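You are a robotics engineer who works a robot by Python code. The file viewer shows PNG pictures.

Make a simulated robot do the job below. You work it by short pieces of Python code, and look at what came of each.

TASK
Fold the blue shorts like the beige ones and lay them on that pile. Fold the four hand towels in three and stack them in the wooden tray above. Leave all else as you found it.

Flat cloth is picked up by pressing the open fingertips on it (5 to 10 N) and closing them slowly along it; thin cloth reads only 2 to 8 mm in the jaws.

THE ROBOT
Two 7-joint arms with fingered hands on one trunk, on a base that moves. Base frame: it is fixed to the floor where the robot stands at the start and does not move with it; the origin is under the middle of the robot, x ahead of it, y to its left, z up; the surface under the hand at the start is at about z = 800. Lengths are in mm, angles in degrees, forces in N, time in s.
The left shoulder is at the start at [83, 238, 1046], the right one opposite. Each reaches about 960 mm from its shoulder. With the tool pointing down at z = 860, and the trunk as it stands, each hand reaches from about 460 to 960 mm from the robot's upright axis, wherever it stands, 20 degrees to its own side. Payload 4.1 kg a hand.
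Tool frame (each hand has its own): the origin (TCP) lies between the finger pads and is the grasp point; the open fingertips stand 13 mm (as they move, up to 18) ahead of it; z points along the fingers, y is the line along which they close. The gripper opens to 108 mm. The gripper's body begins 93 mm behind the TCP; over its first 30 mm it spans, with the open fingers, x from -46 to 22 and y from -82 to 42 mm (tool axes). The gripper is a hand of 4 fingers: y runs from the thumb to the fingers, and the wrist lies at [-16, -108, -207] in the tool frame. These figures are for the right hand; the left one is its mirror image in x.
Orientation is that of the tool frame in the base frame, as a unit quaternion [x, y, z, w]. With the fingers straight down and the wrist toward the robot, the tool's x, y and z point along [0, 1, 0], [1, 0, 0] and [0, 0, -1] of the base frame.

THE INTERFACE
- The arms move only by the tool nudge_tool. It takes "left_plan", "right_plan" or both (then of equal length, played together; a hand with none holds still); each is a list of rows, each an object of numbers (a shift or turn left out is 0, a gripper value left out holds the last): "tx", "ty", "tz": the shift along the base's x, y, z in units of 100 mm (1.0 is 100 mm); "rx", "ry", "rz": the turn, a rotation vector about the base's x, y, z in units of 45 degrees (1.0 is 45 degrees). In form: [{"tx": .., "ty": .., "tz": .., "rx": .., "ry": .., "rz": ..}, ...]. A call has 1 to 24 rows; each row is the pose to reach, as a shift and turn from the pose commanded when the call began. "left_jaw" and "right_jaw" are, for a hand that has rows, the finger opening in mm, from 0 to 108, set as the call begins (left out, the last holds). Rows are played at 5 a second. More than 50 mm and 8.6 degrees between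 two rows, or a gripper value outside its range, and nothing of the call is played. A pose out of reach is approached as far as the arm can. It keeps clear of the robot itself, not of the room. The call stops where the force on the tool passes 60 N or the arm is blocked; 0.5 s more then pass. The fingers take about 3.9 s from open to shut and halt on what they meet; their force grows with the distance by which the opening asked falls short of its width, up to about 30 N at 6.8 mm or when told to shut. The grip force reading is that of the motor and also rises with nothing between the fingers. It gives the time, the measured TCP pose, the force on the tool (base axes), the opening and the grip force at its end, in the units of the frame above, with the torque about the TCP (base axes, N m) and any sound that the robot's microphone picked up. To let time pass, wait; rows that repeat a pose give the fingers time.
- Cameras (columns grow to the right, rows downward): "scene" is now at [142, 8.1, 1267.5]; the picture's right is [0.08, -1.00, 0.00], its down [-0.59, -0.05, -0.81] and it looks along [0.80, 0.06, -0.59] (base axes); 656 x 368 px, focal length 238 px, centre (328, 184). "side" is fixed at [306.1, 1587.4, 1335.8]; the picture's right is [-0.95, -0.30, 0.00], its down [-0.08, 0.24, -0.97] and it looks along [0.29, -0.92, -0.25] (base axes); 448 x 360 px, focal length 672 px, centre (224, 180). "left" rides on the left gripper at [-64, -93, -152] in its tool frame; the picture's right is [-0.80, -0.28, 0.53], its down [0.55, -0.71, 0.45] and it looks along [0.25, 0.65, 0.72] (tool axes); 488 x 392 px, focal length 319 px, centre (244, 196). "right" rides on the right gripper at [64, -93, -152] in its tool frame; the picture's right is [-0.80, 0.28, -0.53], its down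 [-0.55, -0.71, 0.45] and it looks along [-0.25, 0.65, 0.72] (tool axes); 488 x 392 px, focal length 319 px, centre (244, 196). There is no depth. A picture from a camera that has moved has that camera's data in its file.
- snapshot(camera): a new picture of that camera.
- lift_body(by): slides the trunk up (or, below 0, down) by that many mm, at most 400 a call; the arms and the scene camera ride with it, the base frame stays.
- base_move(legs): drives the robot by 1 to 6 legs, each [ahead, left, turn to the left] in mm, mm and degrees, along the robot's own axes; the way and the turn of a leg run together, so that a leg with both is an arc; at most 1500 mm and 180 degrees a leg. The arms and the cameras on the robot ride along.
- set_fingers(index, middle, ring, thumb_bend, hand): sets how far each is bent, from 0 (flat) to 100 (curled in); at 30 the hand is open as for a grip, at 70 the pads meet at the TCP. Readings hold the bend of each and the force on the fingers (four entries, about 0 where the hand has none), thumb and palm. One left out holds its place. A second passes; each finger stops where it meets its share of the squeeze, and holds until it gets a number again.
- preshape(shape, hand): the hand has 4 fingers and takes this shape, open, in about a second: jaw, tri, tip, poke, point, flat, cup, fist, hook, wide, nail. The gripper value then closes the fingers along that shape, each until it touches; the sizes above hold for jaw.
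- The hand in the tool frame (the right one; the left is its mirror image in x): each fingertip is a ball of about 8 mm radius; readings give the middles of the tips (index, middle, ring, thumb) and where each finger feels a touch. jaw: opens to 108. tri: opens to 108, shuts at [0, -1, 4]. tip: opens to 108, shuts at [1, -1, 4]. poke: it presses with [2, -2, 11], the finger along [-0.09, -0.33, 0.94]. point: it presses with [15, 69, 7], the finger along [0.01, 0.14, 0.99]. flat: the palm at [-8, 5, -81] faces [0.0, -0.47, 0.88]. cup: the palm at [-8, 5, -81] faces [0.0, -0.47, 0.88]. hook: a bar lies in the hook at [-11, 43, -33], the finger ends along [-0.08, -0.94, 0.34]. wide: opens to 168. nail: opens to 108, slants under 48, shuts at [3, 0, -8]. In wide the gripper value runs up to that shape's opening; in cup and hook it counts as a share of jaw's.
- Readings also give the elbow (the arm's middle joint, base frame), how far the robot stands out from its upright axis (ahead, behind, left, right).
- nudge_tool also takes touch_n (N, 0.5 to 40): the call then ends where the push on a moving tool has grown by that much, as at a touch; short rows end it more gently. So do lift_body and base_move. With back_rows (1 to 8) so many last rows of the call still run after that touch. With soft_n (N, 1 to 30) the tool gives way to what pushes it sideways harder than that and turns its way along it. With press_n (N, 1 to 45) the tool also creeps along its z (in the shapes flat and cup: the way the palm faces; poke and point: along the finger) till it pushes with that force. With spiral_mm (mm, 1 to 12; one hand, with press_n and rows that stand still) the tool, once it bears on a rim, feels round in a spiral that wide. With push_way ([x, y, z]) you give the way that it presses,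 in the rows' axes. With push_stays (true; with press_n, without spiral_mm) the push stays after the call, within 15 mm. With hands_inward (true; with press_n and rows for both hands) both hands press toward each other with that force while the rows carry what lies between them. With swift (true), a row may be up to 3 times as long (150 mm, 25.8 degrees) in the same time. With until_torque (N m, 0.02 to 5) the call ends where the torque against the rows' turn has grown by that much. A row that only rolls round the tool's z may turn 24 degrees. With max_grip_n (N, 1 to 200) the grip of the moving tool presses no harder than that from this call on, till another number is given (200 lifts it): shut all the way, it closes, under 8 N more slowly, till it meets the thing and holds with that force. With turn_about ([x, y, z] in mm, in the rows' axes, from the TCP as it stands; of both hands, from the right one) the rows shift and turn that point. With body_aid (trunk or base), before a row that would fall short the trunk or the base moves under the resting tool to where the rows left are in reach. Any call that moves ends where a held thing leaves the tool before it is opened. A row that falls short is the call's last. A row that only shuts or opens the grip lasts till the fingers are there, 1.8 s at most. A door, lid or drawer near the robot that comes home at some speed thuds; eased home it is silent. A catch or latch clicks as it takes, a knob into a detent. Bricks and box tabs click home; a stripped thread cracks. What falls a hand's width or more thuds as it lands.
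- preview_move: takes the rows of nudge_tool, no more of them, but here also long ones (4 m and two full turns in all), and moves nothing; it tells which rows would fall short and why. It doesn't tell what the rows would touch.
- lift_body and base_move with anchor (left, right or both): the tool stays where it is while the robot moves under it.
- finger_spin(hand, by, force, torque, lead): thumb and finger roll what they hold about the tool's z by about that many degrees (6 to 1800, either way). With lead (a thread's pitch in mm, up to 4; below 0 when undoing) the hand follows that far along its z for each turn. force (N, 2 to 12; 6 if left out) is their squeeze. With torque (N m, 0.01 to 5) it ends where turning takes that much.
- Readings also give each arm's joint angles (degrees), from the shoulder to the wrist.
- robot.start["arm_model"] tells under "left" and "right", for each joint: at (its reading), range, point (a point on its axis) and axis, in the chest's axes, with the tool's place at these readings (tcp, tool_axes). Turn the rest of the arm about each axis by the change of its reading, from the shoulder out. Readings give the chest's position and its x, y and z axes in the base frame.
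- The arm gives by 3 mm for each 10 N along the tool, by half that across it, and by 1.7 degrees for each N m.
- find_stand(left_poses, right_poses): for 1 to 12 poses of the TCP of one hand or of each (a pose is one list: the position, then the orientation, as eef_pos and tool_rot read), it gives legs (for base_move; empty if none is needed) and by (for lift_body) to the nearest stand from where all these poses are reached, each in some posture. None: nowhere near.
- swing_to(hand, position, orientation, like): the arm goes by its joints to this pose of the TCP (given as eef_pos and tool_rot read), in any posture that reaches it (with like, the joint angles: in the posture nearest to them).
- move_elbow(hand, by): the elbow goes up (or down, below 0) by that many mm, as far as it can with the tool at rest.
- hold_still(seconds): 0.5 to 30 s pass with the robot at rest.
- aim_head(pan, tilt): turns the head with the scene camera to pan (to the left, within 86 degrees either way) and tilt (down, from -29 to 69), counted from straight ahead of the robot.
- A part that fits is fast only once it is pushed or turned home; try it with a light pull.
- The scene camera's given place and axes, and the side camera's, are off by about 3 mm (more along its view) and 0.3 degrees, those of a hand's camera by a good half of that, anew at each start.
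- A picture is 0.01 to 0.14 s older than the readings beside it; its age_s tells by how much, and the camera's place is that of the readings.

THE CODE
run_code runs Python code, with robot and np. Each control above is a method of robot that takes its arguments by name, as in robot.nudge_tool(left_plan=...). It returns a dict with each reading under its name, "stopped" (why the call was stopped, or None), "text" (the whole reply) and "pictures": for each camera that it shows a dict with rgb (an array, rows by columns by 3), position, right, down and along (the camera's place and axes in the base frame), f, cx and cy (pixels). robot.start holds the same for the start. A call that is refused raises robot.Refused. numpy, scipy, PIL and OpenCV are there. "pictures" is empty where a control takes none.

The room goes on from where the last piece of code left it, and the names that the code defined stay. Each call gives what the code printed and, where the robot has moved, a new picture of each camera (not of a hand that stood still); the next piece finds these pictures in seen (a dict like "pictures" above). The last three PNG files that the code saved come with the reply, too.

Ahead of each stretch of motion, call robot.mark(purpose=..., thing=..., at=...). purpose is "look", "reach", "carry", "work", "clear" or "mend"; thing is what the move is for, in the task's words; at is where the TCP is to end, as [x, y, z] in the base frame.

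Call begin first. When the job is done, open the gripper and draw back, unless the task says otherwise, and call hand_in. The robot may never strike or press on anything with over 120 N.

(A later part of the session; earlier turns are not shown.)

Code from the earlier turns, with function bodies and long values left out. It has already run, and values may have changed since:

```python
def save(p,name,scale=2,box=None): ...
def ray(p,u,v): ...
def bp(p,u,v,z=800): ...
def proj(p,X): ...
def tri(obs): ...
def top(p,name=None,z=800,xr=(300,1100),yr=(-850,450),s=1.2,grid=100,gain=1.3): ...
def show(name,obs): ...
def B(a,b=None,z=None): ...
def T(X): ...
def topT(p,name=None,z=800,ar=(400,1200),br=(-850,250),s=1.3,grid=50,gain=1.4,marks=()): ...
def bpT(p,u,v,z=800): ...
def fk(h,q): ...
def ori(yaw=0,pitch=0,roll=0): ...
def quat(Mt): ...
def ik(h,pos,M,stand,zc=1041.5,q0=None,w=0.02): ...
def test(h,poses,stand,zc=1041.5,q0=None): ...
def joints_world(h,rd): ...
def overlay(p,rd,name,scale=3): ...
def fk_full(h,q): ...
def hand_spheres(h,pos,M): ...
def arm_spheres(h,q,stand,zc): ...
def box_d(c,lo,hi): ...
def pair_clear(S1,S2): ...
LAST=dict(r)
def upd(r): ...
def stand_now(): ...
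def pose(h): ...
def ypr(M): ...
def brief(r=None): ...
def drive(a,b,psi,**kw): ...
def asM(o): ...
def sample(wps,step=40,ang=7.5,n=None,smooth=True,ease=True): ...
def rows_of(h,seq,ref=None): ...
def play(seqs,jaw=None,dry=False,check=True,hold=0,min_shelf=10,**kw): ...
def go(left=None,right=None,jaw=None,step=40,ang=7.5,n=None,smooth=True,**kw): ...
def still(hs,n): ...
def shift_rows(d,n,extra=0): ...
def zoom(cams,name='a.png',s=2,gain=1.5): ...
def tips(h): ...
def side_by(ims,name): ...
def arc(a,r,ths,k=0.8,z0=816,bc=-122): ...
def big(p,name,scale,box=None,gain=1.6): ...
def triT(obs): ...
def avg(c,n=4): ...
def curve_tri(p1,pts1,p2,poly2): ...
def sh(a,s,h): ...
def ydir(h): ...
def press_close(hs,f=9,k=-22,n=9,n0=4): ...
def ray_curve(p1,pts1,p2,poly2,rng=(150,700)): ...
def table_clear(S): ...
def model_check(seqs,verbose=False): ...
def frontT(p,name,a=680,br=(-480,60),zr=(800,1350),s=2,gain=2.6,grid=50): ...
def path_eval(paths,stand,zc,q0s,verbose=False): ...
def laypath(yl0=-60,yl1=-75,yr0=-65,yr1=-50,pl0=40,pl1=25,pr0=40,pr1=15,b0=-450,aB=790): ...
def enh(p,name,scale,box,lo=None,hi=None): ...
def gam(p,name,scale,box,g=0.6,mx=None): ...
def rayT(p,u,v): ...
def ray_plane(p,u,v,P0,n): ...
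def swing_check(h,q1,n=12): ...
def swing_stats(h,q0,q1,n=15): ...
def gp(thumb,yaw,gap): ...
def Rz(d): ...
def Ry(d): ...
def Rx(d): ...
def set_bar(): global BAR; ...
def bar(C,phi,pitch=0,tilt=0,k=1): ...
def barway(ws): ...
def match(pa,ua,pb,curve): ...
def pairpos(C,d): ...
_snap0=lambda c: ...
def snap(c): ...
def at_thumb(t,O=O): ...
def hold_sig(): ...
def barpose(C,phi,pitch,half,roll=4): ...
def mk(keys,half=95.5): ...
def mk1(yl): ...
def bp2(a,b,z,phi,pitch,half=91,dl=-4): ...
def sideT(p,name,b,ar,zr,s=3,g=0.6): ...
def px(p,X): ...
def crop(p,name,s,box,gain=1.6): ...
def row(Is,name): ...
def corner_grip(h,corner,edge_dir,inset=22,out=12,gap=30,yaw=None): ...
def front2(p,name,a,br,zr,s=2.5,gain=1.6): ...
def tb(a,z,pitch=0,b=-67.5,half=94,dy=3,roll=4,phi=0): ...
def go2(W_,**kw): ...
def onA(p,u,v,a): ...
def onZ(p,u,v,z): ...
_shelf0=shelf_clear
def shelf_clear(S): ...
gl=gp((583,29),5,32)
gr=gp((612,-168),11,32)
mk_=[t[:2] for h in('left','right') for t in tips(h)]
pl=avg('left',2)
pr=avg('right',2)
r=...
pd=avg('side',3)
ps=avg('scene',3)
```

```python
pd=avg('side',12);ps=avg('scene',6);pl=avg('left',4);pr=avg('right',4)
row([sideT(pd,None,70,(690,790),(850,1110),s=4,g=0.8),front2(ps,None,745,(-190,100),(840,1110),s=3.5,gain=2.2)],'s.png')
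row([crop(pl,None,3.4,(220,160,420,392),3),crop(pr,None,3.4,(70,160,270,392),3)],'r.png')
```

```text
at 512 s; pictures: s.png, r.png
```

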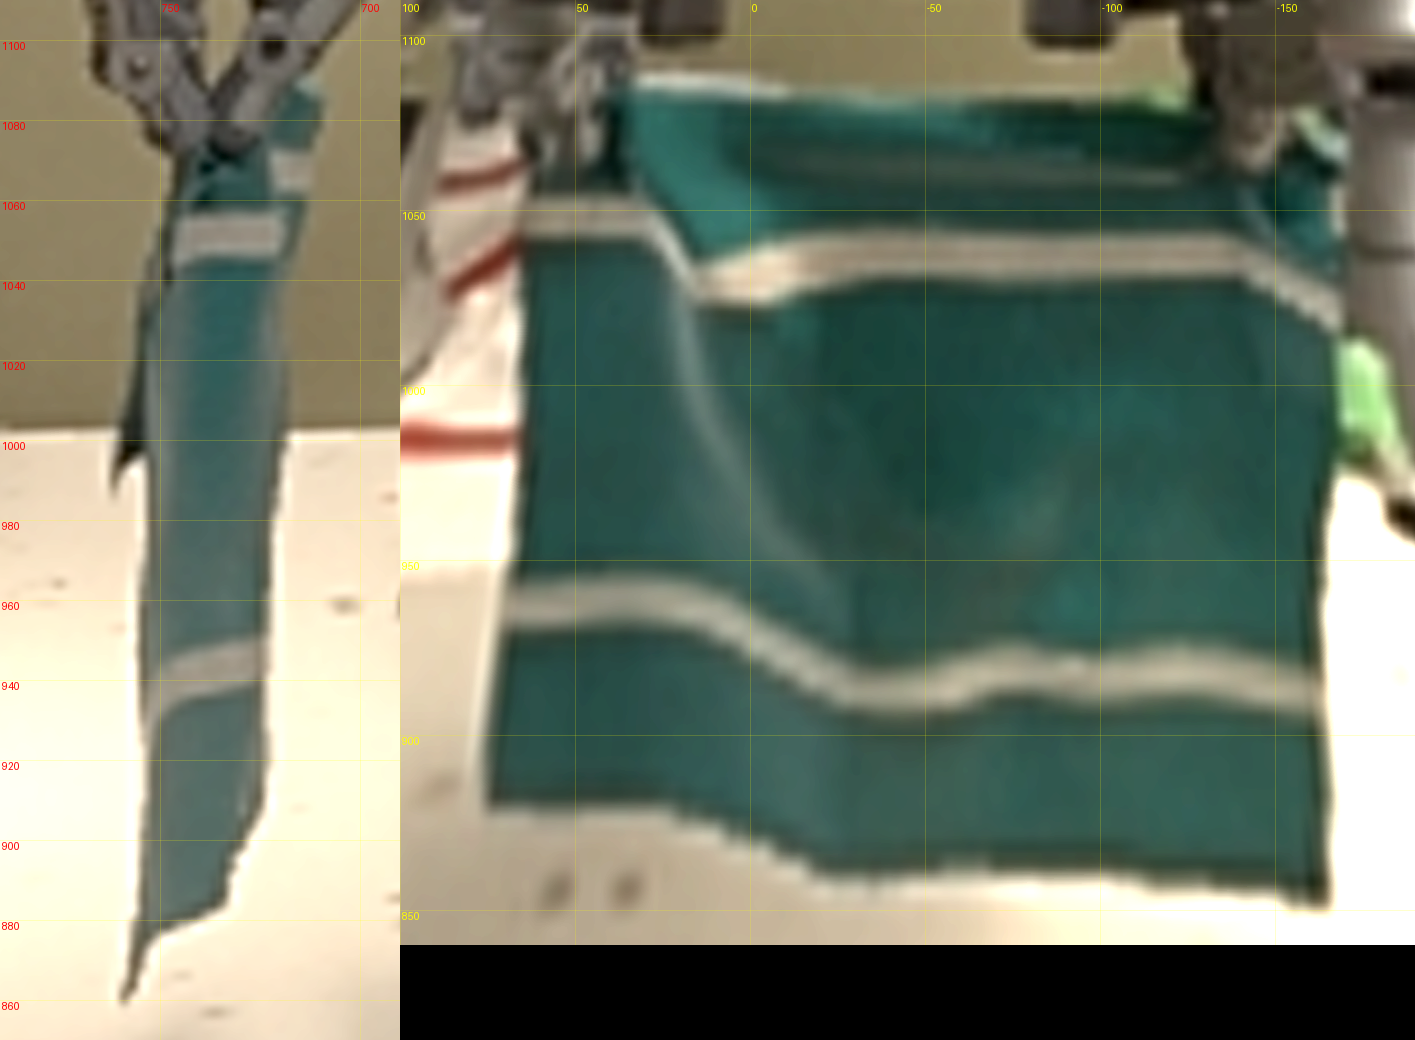

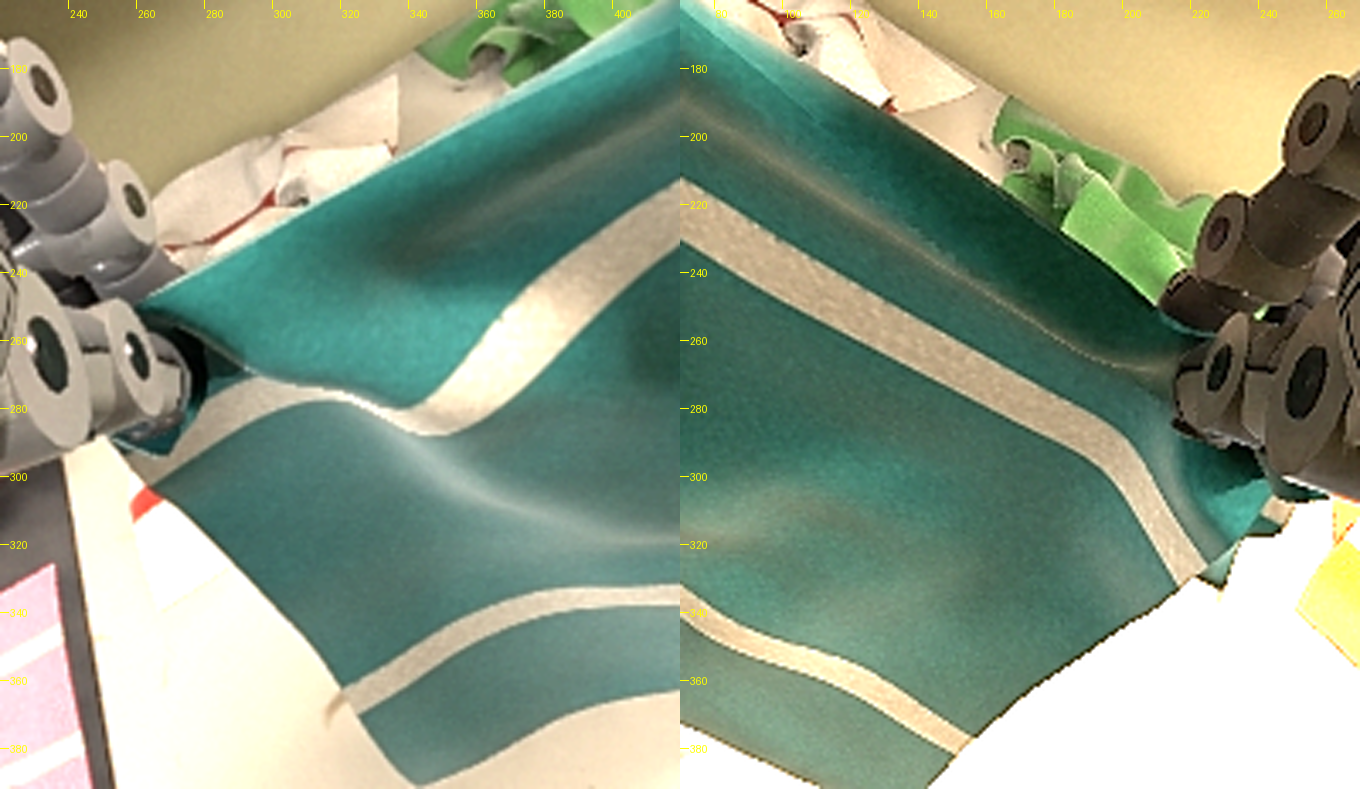

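```python
def tray_keys(z0,Lh=226,af=1075,pe=22):
    an=af-122
    return [(830,max(z0,1180)+Lh+22,45),(950,max(z0,1180)+Lh+22,52),(af-6,z0+Lh+14,58),(af-6,z0+Lh-2,58),(af-32,z0+Lh-20,54),(af-78,z0+Lh-65,46),(an-6,z0+104,38),(an+22,z0+92,34),(an+62,z0+55,28),(af-16,z0+21,pe)]
for z0 in(1157,1205):
  K=tray_keys(z0);P={'left':[],'right':[]}
  for a,z,p in K:
    l,rr=barpose((a,-42,z),0,p,94,3);P['left'].append((l[0],(-3,p,-3)));P['right'].append((rr[0],(3,p,3)))
  q0={h:LAST[h+'_joint angles'] for h in('left','right')}
  for st in[(100,-42,0),(130,-42,0),(150,-42,0)]:
    for zc in(1380,1428): print(z0,st,zc,path_eval(P,st,zc,q0))
print(path_eval(P,(130,-42,0),1428,q0,True))
```

```text
1157 (100, -42, 0) 1380 {'err': 0, 'jm': 27, 'body': 464, 'shelf': 11, 'pair': 29, 'table': 427}
1157 (100, -42, 0) 1428 {'err': 0, 'jm': 27, 'body': 464, 'shelf': 11, 'pair': 29, 'table': 425}
1157 (130, -42, 0) 1380 {'err': 0, 'jm': 21, 'body': 435, 'shelf': 11, 'pair': 29, 'table': 423}
1157 (130, -42, 0) 1428 {'err': 0, 'jm': 21, 'body': 435, 'shelf': 11, 'pair': 29, 'table': 422}
1157 (150, -42, 0) 1380 {'err': 0, 'jm': 18, 'body': 415, 'shelf': 11, 'pair': 29, 'table': 422}
1157 (150, -42, 0) 1428 {'err': 0, 'jm': 17, 'body': 415, 'shelf': 11, 'pair': 29, 'table': 421}
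1205 (100, -42, 0) 1380 {'err': 0, 'jm': 28, 'body': 464, 'shelf': 14, 'pair': 29, 'table': 477}
1205 (100, -42, 0) 1428 {'err': 0, 'jm': 27, 'body': 464, 'shelf': 14, 'pair': 29, 'table': 475}
1205 (130, -42, 0) 1380 {'err': 0, 'jm': 22, 'body': 435, 'shelf': 14, 'pair': 29, 'table': 473}
1205 (130, -42, 0) 1428 {'err': 0, 'jm': 21, 'body': 435, 'shelf': 14, 'pair': 29, 'table': 471}
1205 (150, -42, 0) 1380 {'err': 0, 'jm': 18, 'body': 415, 'shelf': 14, 'pair': 29, 'table': 472}
1205 (150, -42, 0) 1428 {'err': 0, 'jm': 17, 'body': 415, 'shelf': 14, 'pair': 29, 'table': 470}
left [ 830.   52. 1453.] (-3, 45, -3) 0 [ 75.  53. -65. 123.   9. -82.  89.] elbow [ 537.  404. 1439.] bd 435
right [ 830. -136. 1453.] (3, 45, 3) 0 [ 72.  50. -60. 123.   8. -83.  85.] elbow [ 541. -482. 1416.] bd 435
left [ 950.   52. 1453.] (-3, 52, -3) 0 [ 76.  47. -67.  98.  -1. -63.  91.] elbow [ 557.  369. 1422.] bd 542
right [ 950. -136. 1453.] (3, 52, 3) 0 [ 73.  44. -63.  98.  -2. -63.  87.] elbow [ 559. -448. 1403.] bd 540
left [1069.   52. 1445.] (-3, 58, -3) 0 [ 77.  35. -68.  65. -15. -42. 100.] elbow [ 585.  296. 1406.] bd 568
right [1069. -136. 1445.] (3, 58, 3) 0 [ 76.  33. -64.  65. -15. -42.  96.] elbow [ 585. -376. 1393.] bd 566
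left [1069.   52. 1429.] (-3, 58, -3) 0 [ 76.  34. -68.  64. -17. -42. 101.] elbow [ 584.  296. 1396.] bd 567
right [1069. -136. 1429.] (3, 58, 3) 0 [ 74.  33. -64.  64. -18. -41.  98.] elbow [ 583. -376. 1383.] bd 565
left [1043.   52. 1411.] (-3, 54, -3) 0 [ 75.  38. -69.  73. -10. -47.  97.] elbow [ 577.  318. 1397.] bd 562
right [1043. -136. 1411.] (3, 54, 3) 0 [ 73.  36. -65.  73. -11. -47.  93.] elbow [ 577. -398. 1382.] bd 560
left [ 997.   52. 1366.] (-3, 46, -3) 0 [ 73.  42. -71.  86.  -1. -54.  93.] elbow [ 565.  346. 1395.] bd 551
right [ 997. -136. 1366.] (3, 46, 3) 0 [ 71.  40. -67.  86.  -2. -55.  89.] elbow [ 565. -427. 1377.] bd 549
left [ 947.   52. 1309.] (-3, 38, -3) 0 [ 70.  45. -73.  96.   4. -61.  92.] elbow [ 553.  368. 1383.] bd 539
right [ 947. -136. 1309.] (3, 38, 3) 0 [ 68.  43. -68.  96.   4. -62.  88.] elbow [ 551. -449. 1364.] bd 536
left [ 975.   52. 1297.] (-3, 34, -3) 0 [ 72.  42. -74.  89.  11. -56.  89.] elbow [ 562.  351. 1390.] bd 546
right [ 975. -136. 1297.] (3, 34, 3) 0 [ 70.  41. -69.  89.  10. -57.  85.] elbow [ 561. -433. 1371.] bd 544
left [1015.   52. 1260.] (-3, 28, -3) 0 [ 74.  37. -76.  76.  19. -49.  83.] elbow [ 576.  317. 1388.] bd 554
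right [1015. -136. 1260.] (3, 28, 3) 0 [ 72.  36. -71.  76.  19. -50.  79.] elbow [ 574. -399. 1372.] bd 552
left [1059.   52. 1226.] (-3, 22, -3) 0 [ 77.  29. -78.  57.  33. -41.  72.] elbow [ 591.  262. 1388.] bd 559
right [1059. -136. 1226.] (3, 22, 3) 0 [ 76.  28. -73.  57.  31. -42.  69.] elbow [ 589. -344. 1376.] bd 557
{'err': 0, 'jm': 21, 'body': 435, 'shelf': 14, 'pair': 29, 'table': 471}
at 512 s; pictures: none, as the robot has not moved
```

```python
K=tray_keys(1157);P={'left':[],'right':[]}
for a,z,p in K:
    l,rr=barpose((a,-42,z),0,p,94,3);P['left'].append((l[0],(-3,p,-3)));P['right'].append((rr[0],(3,p,3)))
for st in[(42,-71,0),(70,-42,0),(85,-42,0)]:
    for zc in(1340,1400): print(st,zc,path_eval(P,st,zc,q0))
P={'left':[],'right':[]}
for a,z,p in [(818,1155,6),(660,997,2),(570,902,-4),(573,887,-6),(661,821,-10),(600,817,3)]:
    l,rr=barpose((a,-42,z),0,p,94,3);P['left'].append((l[0],(-3,p,-3)));P['right'].append((rr[0],(3,p,3)))
for st in[(70,-42,0),(85,-42,0),(100,-42,0)]:
    for zc in(1256,1320,1400): print('table',st,zc,path_eval(P,st,zc,q0))
```

```text
(42, -71, 0) 1340 {'err': 34, 'jm': 3, 'body': 512, 'shelf': 12, 'pair': 29, 'table': 424}
(42, -71, 0) 1400 {'err': 39, 'jm': 3, 'body': 513, 'shelf': 15, 'pair': 29, 'table': 420}
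(70, -42, 0) 1340 {'err': 5, 'jm': 19, 'body': 493, 'shelf': 11, 'pair': 29, 'table': 434}
(70, -42, 0) 1400 {'err': 9, 'jm': 19, 'body': 493, 'shelf': 12, 'pair': 29, 'table': 430}
(85, -42, 0) 1340 {'err': 0, 'jm': 31, 'body': 478, 'shelf': 11, 'pair': 29, 'table': 433}
(85, -42, 0) 1400 {'err': 0, 'jm': 24, 'body': 478, 'shelf': 11, 'pair': 29, 'table': 431}
table (70, -42, 0) 1256 {'err': 0, 'jm': 11, 'body': 323, 'shelf': 41, 'pair': 35, 'table': 111}
table (70, -42, 0) 1320 {'err': 0, 'jm': 18, 'body': 322, 'shelf': 41, 'pair': 35, 'table': 111}
table (70, -42, 0) 1400 {'err': 0, 'jm': 29, 'body': 323, 'shelf': 41, 'pair': 35, 'table': 111}
table (85, -42, 0) 1256 {'err': 0, 'jm': 9, 'body': 309, 'shelf': 41, 'pair': 35, 'table': 111}
table (85, -42, 0) 1320 {'err': 0, 'jm': 16, 'body': 309, 'shelf': 41, 'pair': 35, 'table': 111}
table (85, -42, 0) 1400 {'err': 0, 'jm': 27, 'body': 309, 'shelf': 41, 'pair': 35, 'table': 111}
table (100, -42, 0) 1256 {'err': 0, 'jm': 6, 'body': 296, 'shelf': 41, 'pair': 35, 'table': 111}
table (100, -42, 0) 1320 {'err': 0, 'jm': 14, 'body': 296, 'shelf': 41, 'pair': 35, 'table': 111}
table (100, -42, 0) 1400 {'err': 0, 'jm': 24, 'body': 296, 'shelf': 41, 'pair': 35, 'table': 111}
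at 512 s; pictures: none, as the robot has not moved
```

```python
r=upd(robot.lift_body(by=115));r=drive(100,-42,0);brief(r)
def tt(a,z,p,half=94,b=-42,roll=3,dz=0,dy=3):
    l,rr=tb(a,z,p,b=b,half=half,roll=roll,dy=dy);return (l[0]+[0,0,dz/2],l[1]),(rr[0]-[0,0,dz/2],rr[1])
r=go2([tt(800,1330,34),tt(845,1425,46),tt(950,1432,53),tt(1045,1420,57),tt(1066,1402,58)],n=20);brief(r);hold_sig()
pd=avg('side',2);ps=avg('scene',2);pl=snap('left');pr=snap('right')
row([crop(ps,None,5,(250,90,400,220),2.5),crop(pd,None,5,(40,0,200,110),2.5)],'s.png')
row([crop(pl,None,1.6,(0,0,488,392),2.5),crop(pr,None,1.6,(0,0,488,392),2.5)],'r.png')
```

```text
stopped: None | t 515.8 {}
left [ 798.2   77.6 1197.3] ypr [-2.5 17.8 -3.1] F [ 1.1 -4.7 -0.5] gap 0.0 grip 30.4 ff [0.0, 0.0, 0.1, 0.0, 0.0, 0.0] q [ 67.  53. -69. 119.  26. -75.  86.]
right [ 799.9 -112.4 1197.7] ypr [ 3.2 18.   2.9] F [ 1.1  4.1 -1.1] gap 0.0 grip 29.8 ff [0.1, 0.0, 0.0, 0.0, 0.0, 0.0] q [ 66.  45. -66. 116.  24. -81.  84.]
stand [100.3 -46.3   0.3] 1370.4
20 rows {'shelf': 35, 'pair': 29, 'table': 455, 'err': 0} reach ok
stopped: None | t 522.2 {}
left [1066.3   51.9 1402.4] ypr [-3.2 57.9 -2.8] F [ 1.4 -1.5  2.2] gap 0.0 grip 29.2 ff [0.1, 0.1, 0.0, 0.0, 0.0, 0.0] q [ 79.  32. -65.  59. -14. -38.  97.]
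right [1066.2 -136.6 1401.9] ypr [ 3.2 57.9  2.9] F [0.4 1.6 0.1] gap 0.0 grip 29.9 ff [0.1, 0.1, 0.0, 0.1, 0.0, 0.1] q [ 78.  31. -62.  59. -14. -38.  94.]
stand [100.  -46.4   0.3] 1370.3
left [15.6 17.2 30.8] right [14.8 16.5 29.4]
at 524 s; pictures: scene, right, left, side, s.png, r.png
```

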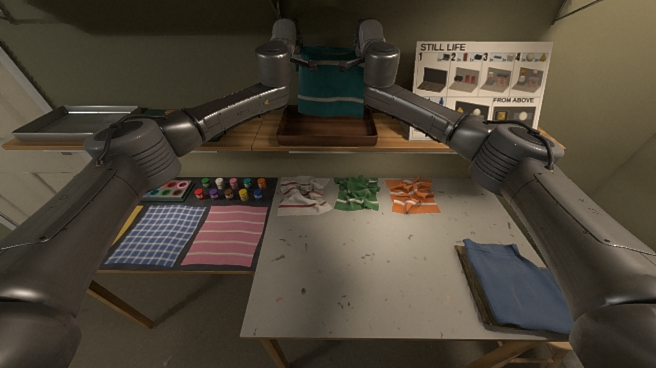

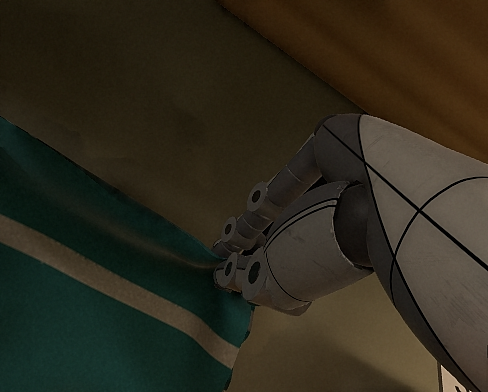

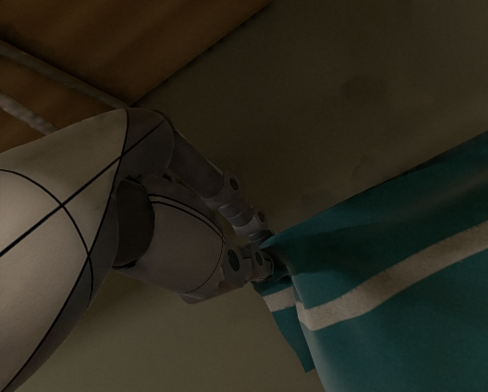

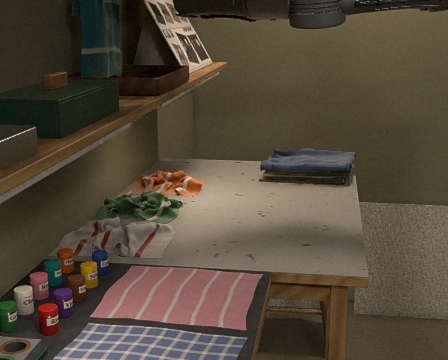

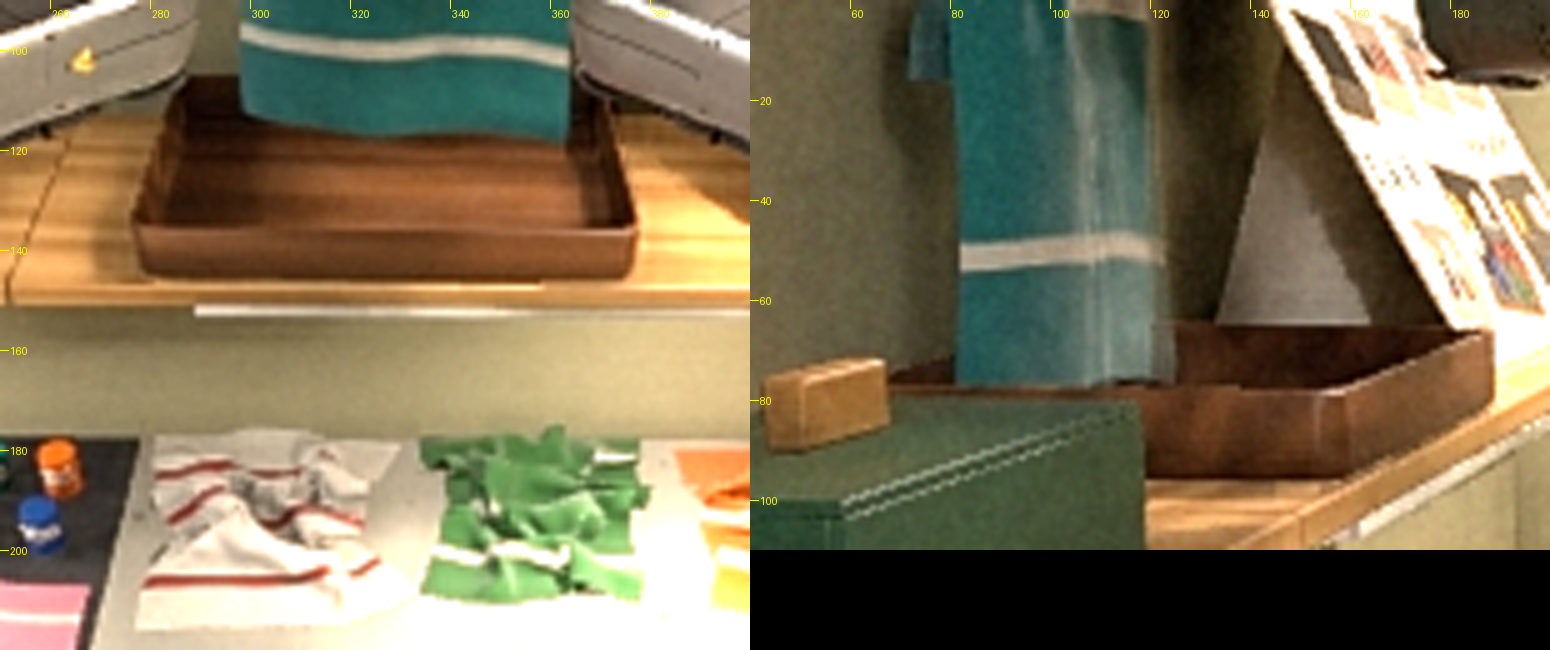

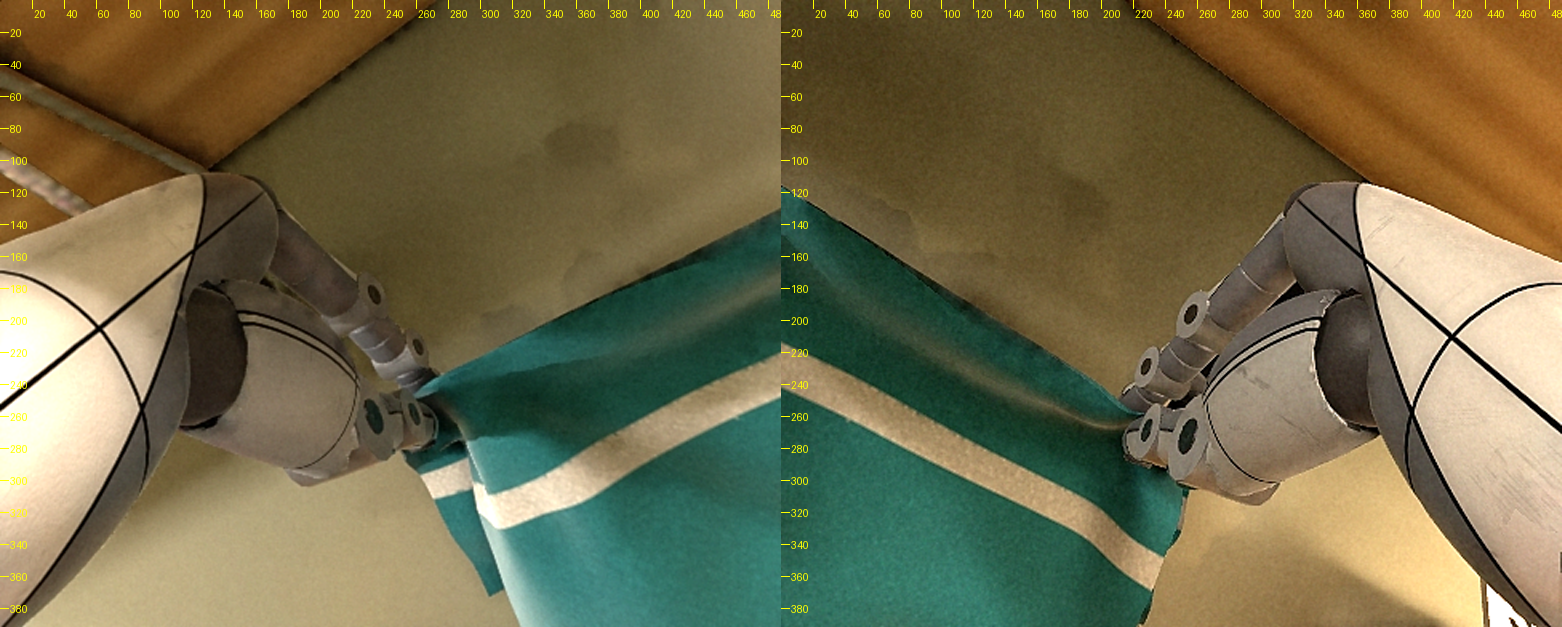

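```python
def onB(p,u,v,b):
    o=T(p['position']);d=T(p['along']+(u-p['cx'])/p['f']*p['right']+(v-p['cy'])/p['f']*p['down']);return np.round(o+d*(b-o[1])/d[1])
print('flap',onB(pd,72,16,75),'left edge',onB(pd,81,51,75),'right',onB(pd,124,77,-165),onA(ps,298,113,1085),onA(ps,363,118,1075),onA(ps,330,117,1070))
robot.mark(purpose='work',thing='teal hand towel (second fold, in the tray)',at=B(1056,52,1178).tolist())
r=go2([tt(1064,1384,58),tt(1040,1366,54),tt(995,1322,46),tt(958,1280,40),tt(946,1262,38)],n=12);brief(r);hold_sig()
pd=avg('side',3);ps=avg('scene',3);pl=avg('left',2);pr=avg('right',2)
row([crop(ps,None,5,(250,70,400,170),2.5),crop(pd,None,5,(40,0,200,110),2.5)],'s.png')
row([crop(pl,None,1.6,(0,0,488,392),2.5),crop(pr,None,1.6,(0,0,488,392),2.5)],'r.png')
```

```text
flap [1106.   75. 1315.] left edge [1089.   75. 1240.] right [1067. -165. 1159.] [1085.   72. 1180.] [1075. -174. 1165.] [1070.  -49. 1172.]
12 rows {'shelf': 66, 'pair': 30, 'table': 440, 'err': 0} reach ok
stopped: None | t 526.9 {}
left [ 945.4   51.7 1262. ] ypr [-2.8 37.9 -3.1] F [ 0.9 -1.7  1.8] gap 0.0 grip 29.7 ff [0.0, 0.0, 0.0, 0.0, 0.0, 0.0] q [ 70.  42. -69.  92.   6. -59.  88.]
right [ 945.1 -136.7 1262.3] ypr [ 2.7 38.2  2.8] F [0.9 3.  0.5] gap 0.0 grip 30.0 ff [0.0, 0.0, 0.0, 0.0, 0.0, 0.1] q [ 68.  41. -65.  92.   5. -60.  84.]
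stand [100.  -46.4   0.3] 1370.2
left [15.6 17.2 30.8] right [14.8 16.5 29.4]
at 528 s; pictures: scene, right, left, side, s.png, r.png
```

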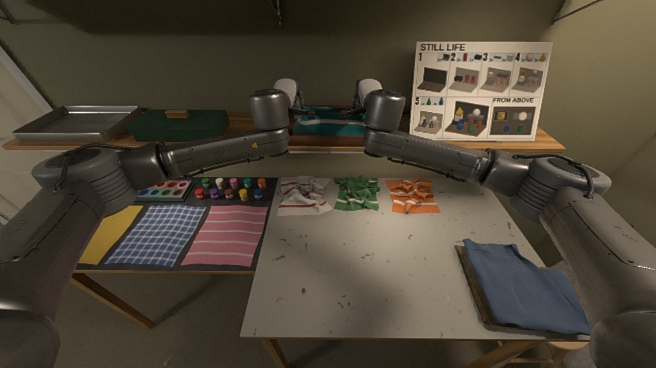

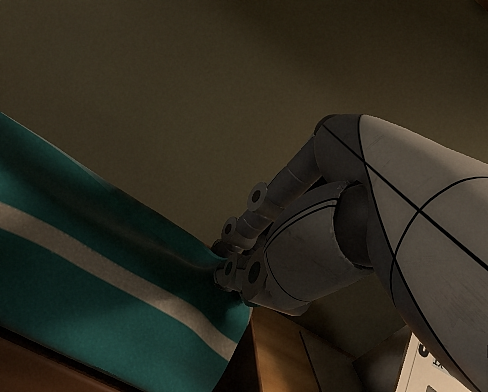

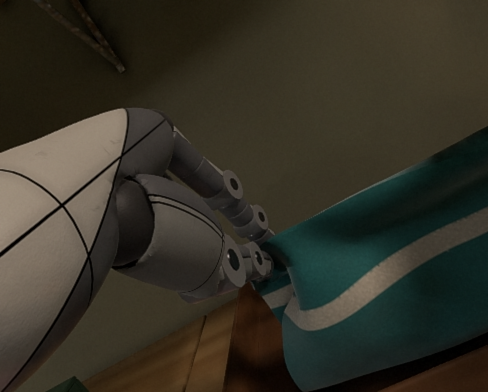

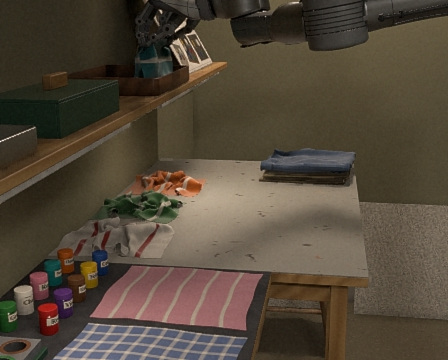

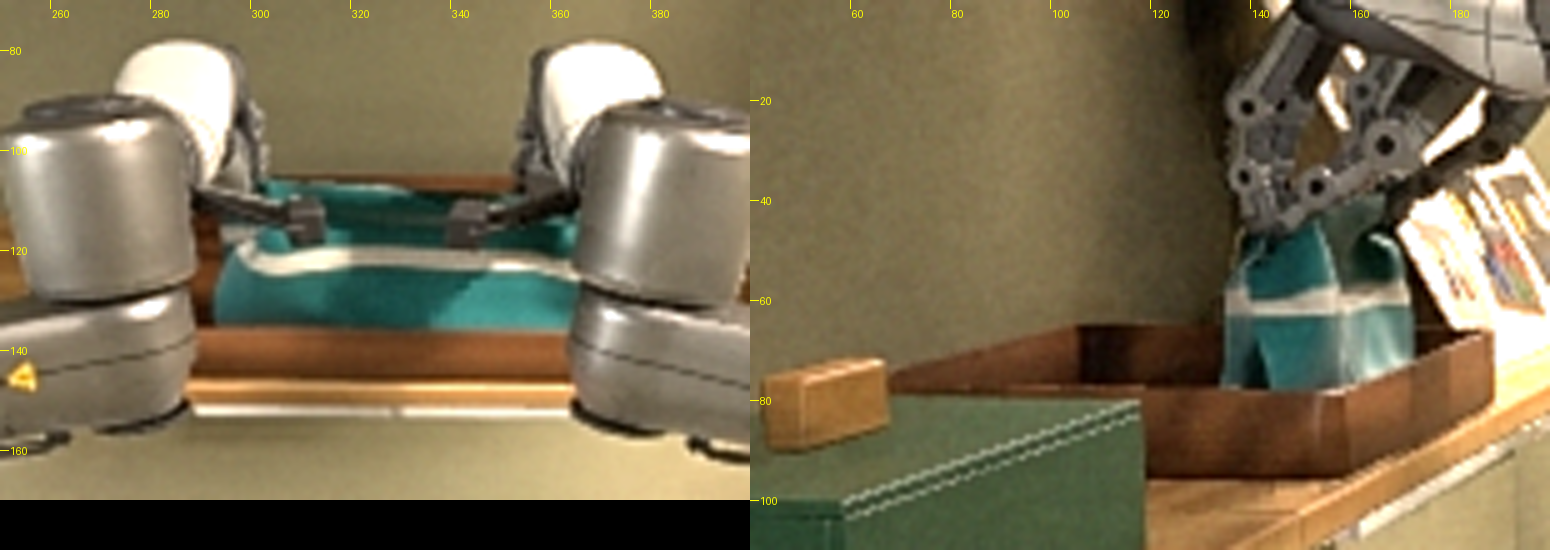

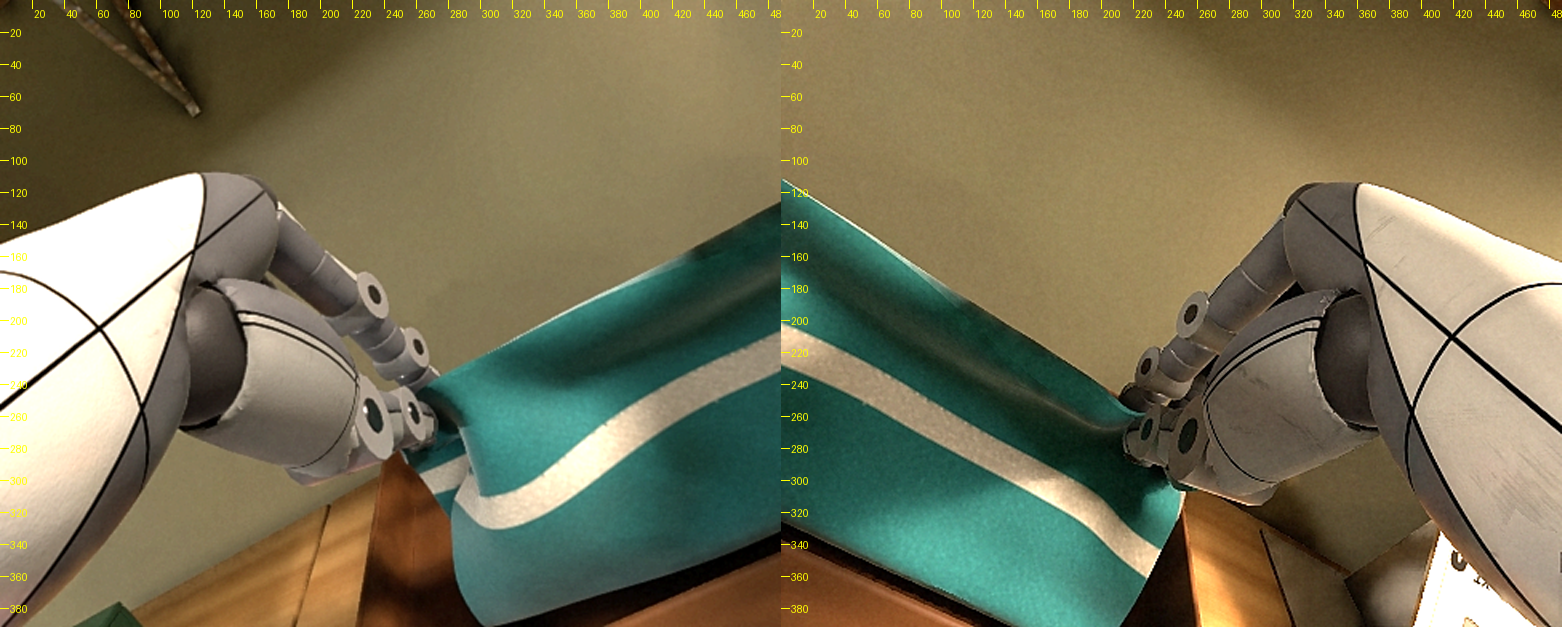

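```python
r=go2([tt(972,1252,34),tt(1012,1216,28),tt(1056,1180,20,roll=2)],n=10,min_shelf=5);brief(r);hold_sig()
pd=avg('side',3);ps=avg('scene',3);pl=avg('left',2);pr=avg('right',2)
row([crop(ps,None,5,(250,70,400,170),2.5),crop(pd,None,5,(40,0,200,110),2.5)],'s.png')
row([crop(pl,None,1.6,(0,0,488,392),2.5),crop(pr,None,1.6,(0,0,488,392),2.5)],'r.png')
```

```text
10 rows {'shelf': 13, 'pair': 33, 'table': 437, 'err': 0} reach ok
stopped: None | t 530.9 {}
left [1056.1   52.3 1180.6] ypr [-3.1 20.5 -2. ] F [ 1.3 -1.2  1.1] gap 0.0 grip 30.3 ff [0.1, 0.0, 0.0, 0.0, 0.1, 0.0] q [ 80.  26. -76.  49.  40. -40.  62.]
right [1056.  -135.1 1179.2] ypr [ 3.  19.9  2.2] F [0.7 1.9 0.7] gap 0.0 grip 29.9 ff [0.1, 0.0, 0.1, 0.1, 0.0, 0.0] q [ 79.  24. -71.  48.  38. -42.  59.]
stand [100.  -46.4   0.3] 1369.7
left [15.9 16.4 30. ] right [13.7 15.6 29.2]
at 531 s; pictures: scene, right, left, side, s.png, r.png
```

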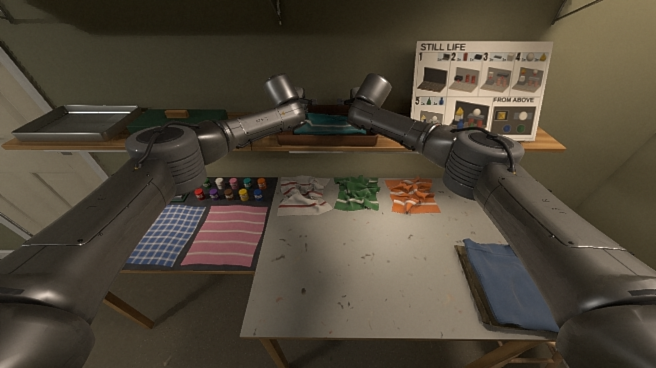

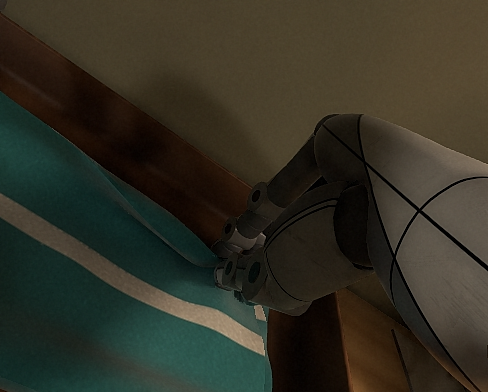

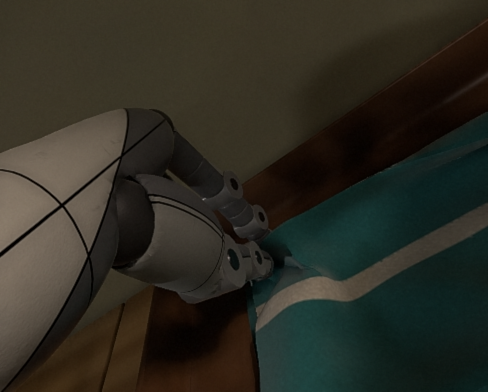

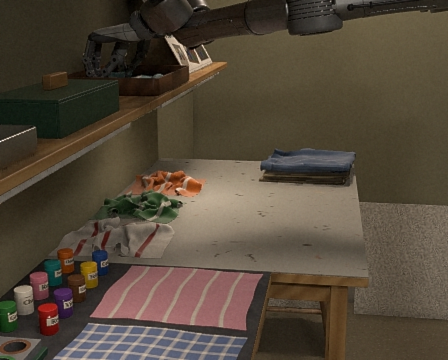

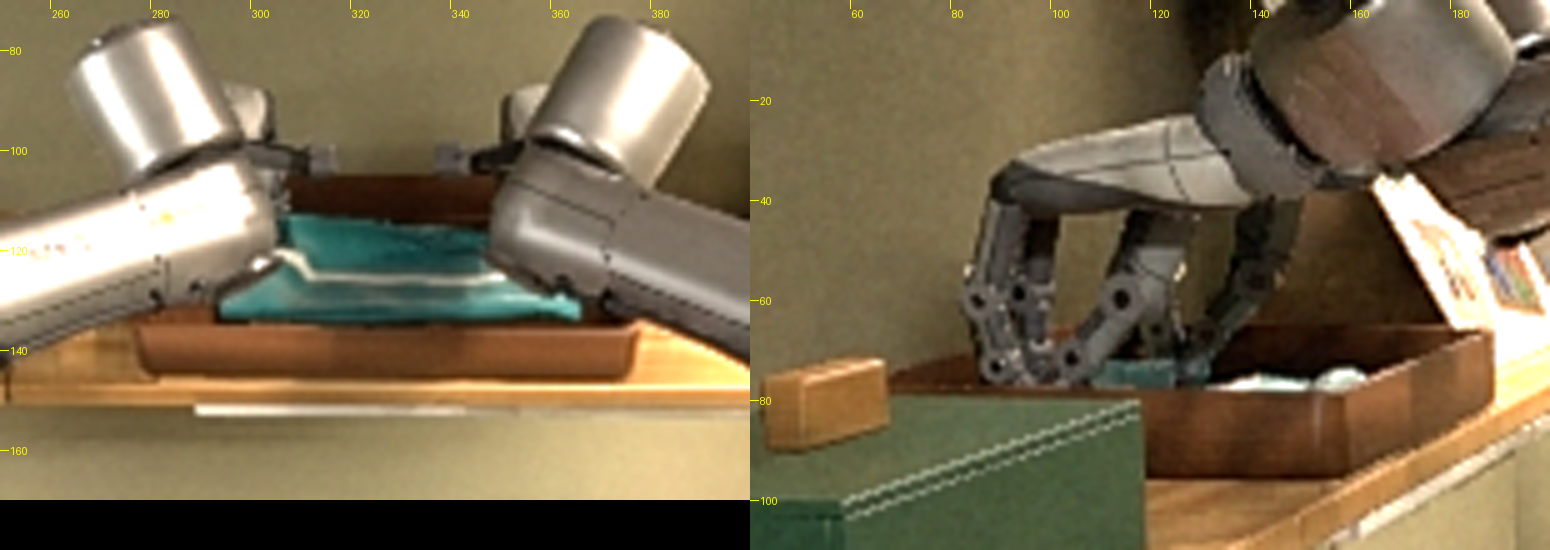

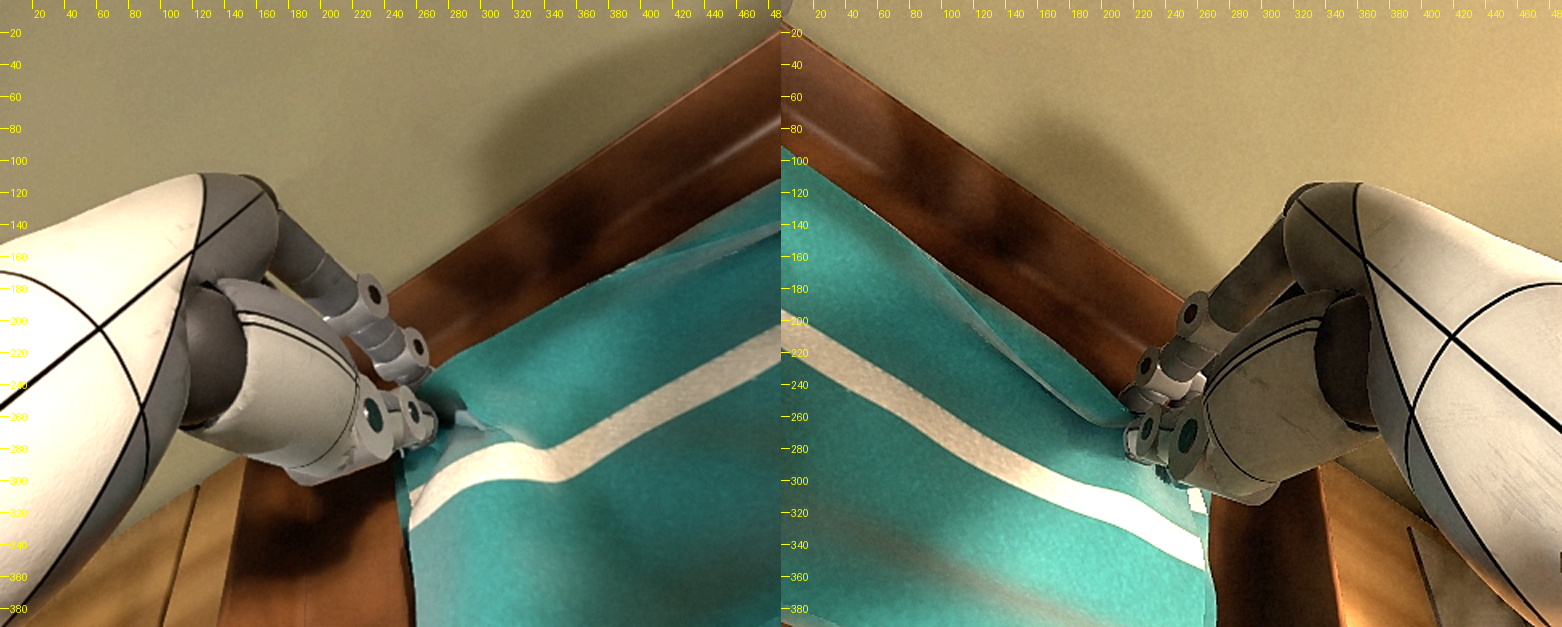

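```python
robot.mark(purpose='clear',thing='teal hand towel',at=B(960,52,1300).tolist())
r=go2([tt(1062,1179,16,roll=2)],n=5,jaw=26,check=False)
r=go2([tt(1066,1205,18,roll=2),tt(1040,1250,20,half=100),tt(985,1295,12,half=112)],n=9,min_shelf=5);brief(r)
pd=avg('side',3);ps=avg('scene',6);pl=avg('left',4);pr=avg('right',4)
row([crop(ps,None,6,(260,80,390,160),2.5),crop(pd,None,5,(40,20,200,110),2.5)],'s.png')
row([topT(p,None,z=1170,ar=(890,1140),br=(-220,140),s=2.1,gain=2.6,grid=20) for p in(pl,pr)],'t1.png')
```

```text
9 rows {'shelf': 42, 'pair': 33, 'table': 483, 'err': 0} reach ok
stopped: None | t 536.2 {}
left [ 985.8   69.7 1294.9] ypr [-2.9 11.7 -2.6] F [ 0.8 -1.3  0.6] gap 27.5 grip 0.0 ff [0.0, 0.0, 0.0, 0.0, 0.1, 0.0] q [ 88.  39. -72.  71.  56. -60.  58.]
right [ 985.8 -154.  1295.5] ypr [ 3.1 11.7  2.5] F [-0.3  0.5  0.6] gap 27.3 grip 0.0 ff [0.0, 0.0, 0.0, 0.0, 0.0, 0.0] q [ 86.  38. -68.  71.  54. -62.  56.]
stand [100.  -46.4   0.3] 1371.0
at 536 s; pictures: scene, right, left, side, s.png, t1.png
```

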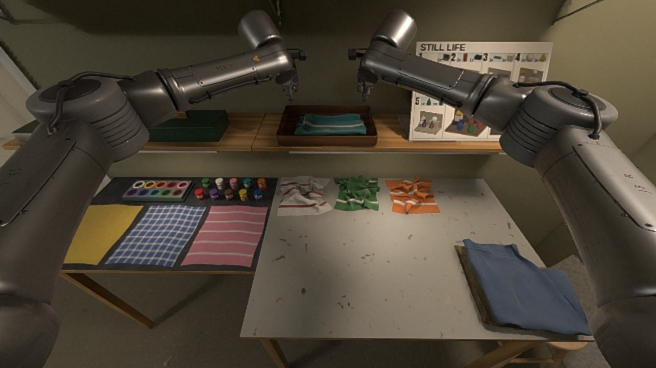

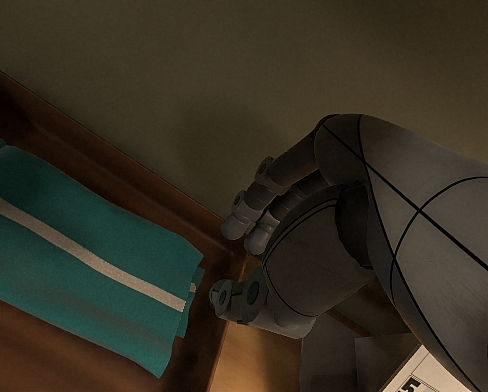

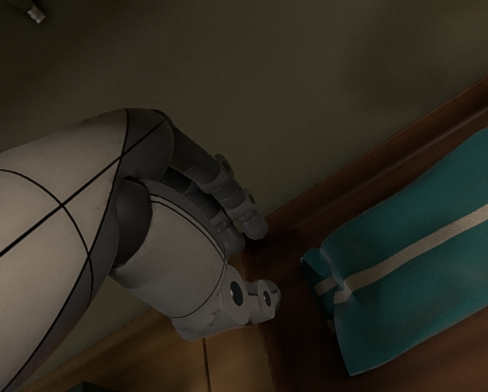

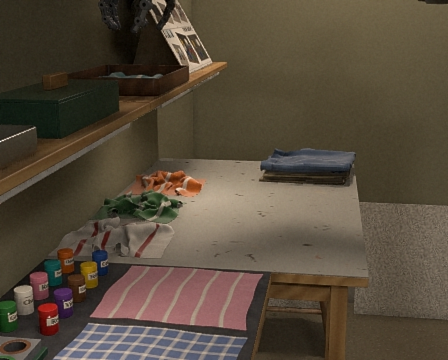

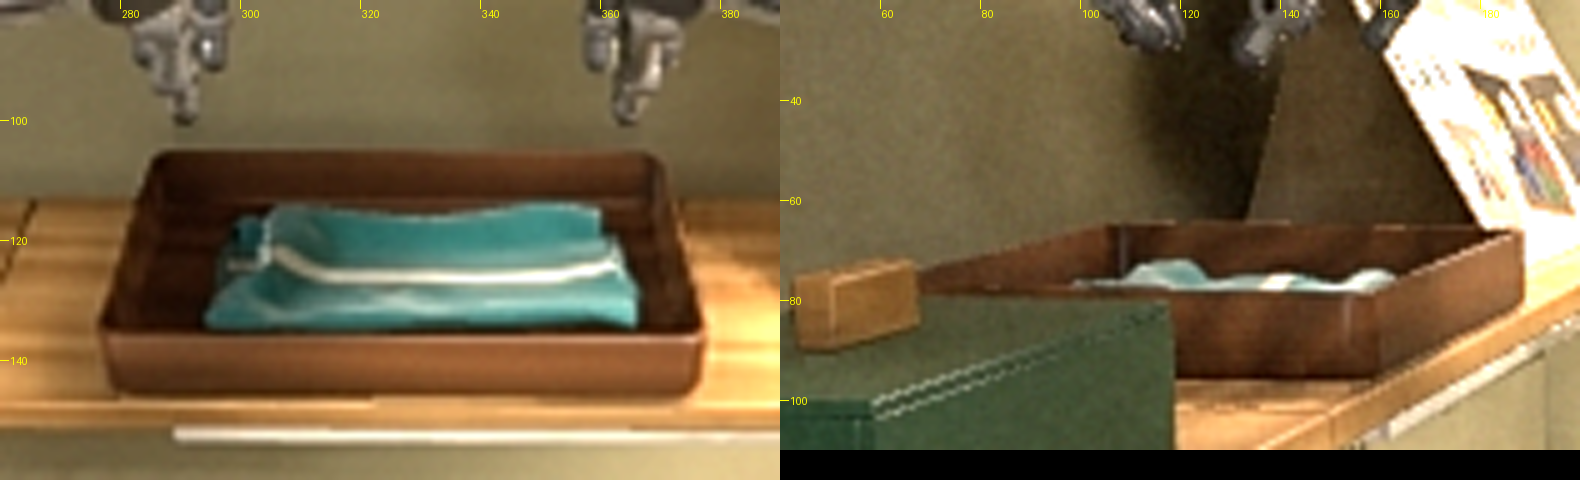

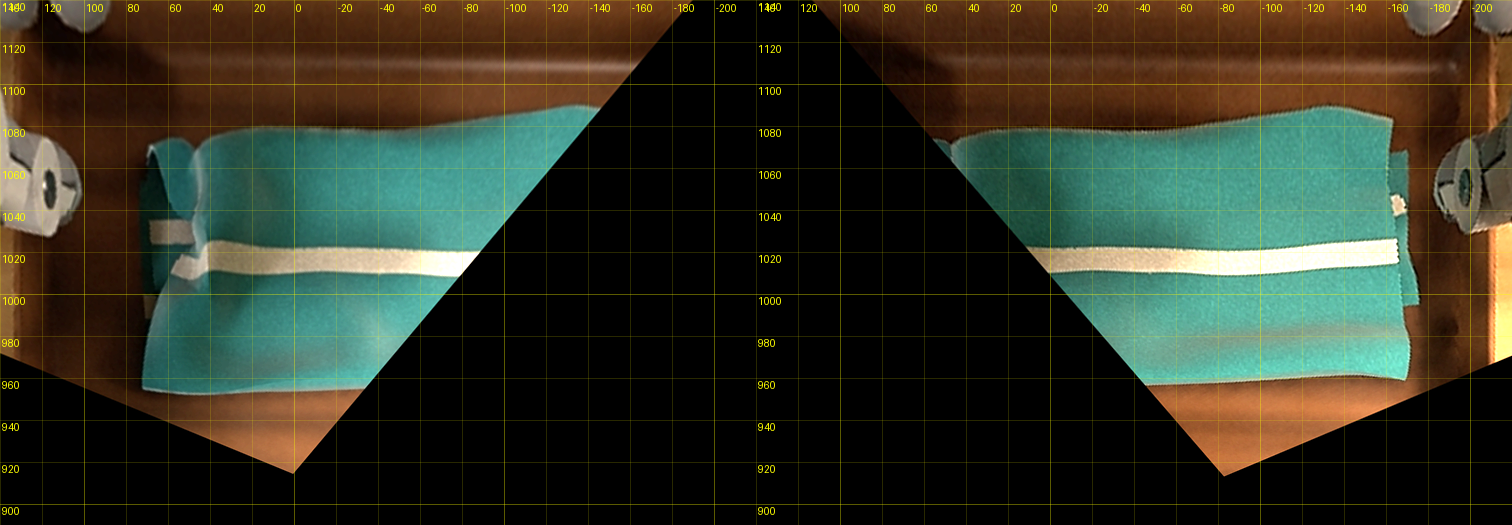

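```python
row([crop(pl,None,5,(280,210,420,390),3.5),crop(pr,None,5,(90,210,230,390),3.5)],'r.png')
ps=avg('scene',10)
topT(ps,'t1.png',z=802,ar=(850,1160),br=(-570,230),s=1.9,gain=1.6,grid=50)
```

```text
at 536 s; pictures: r.png, t1.png
```

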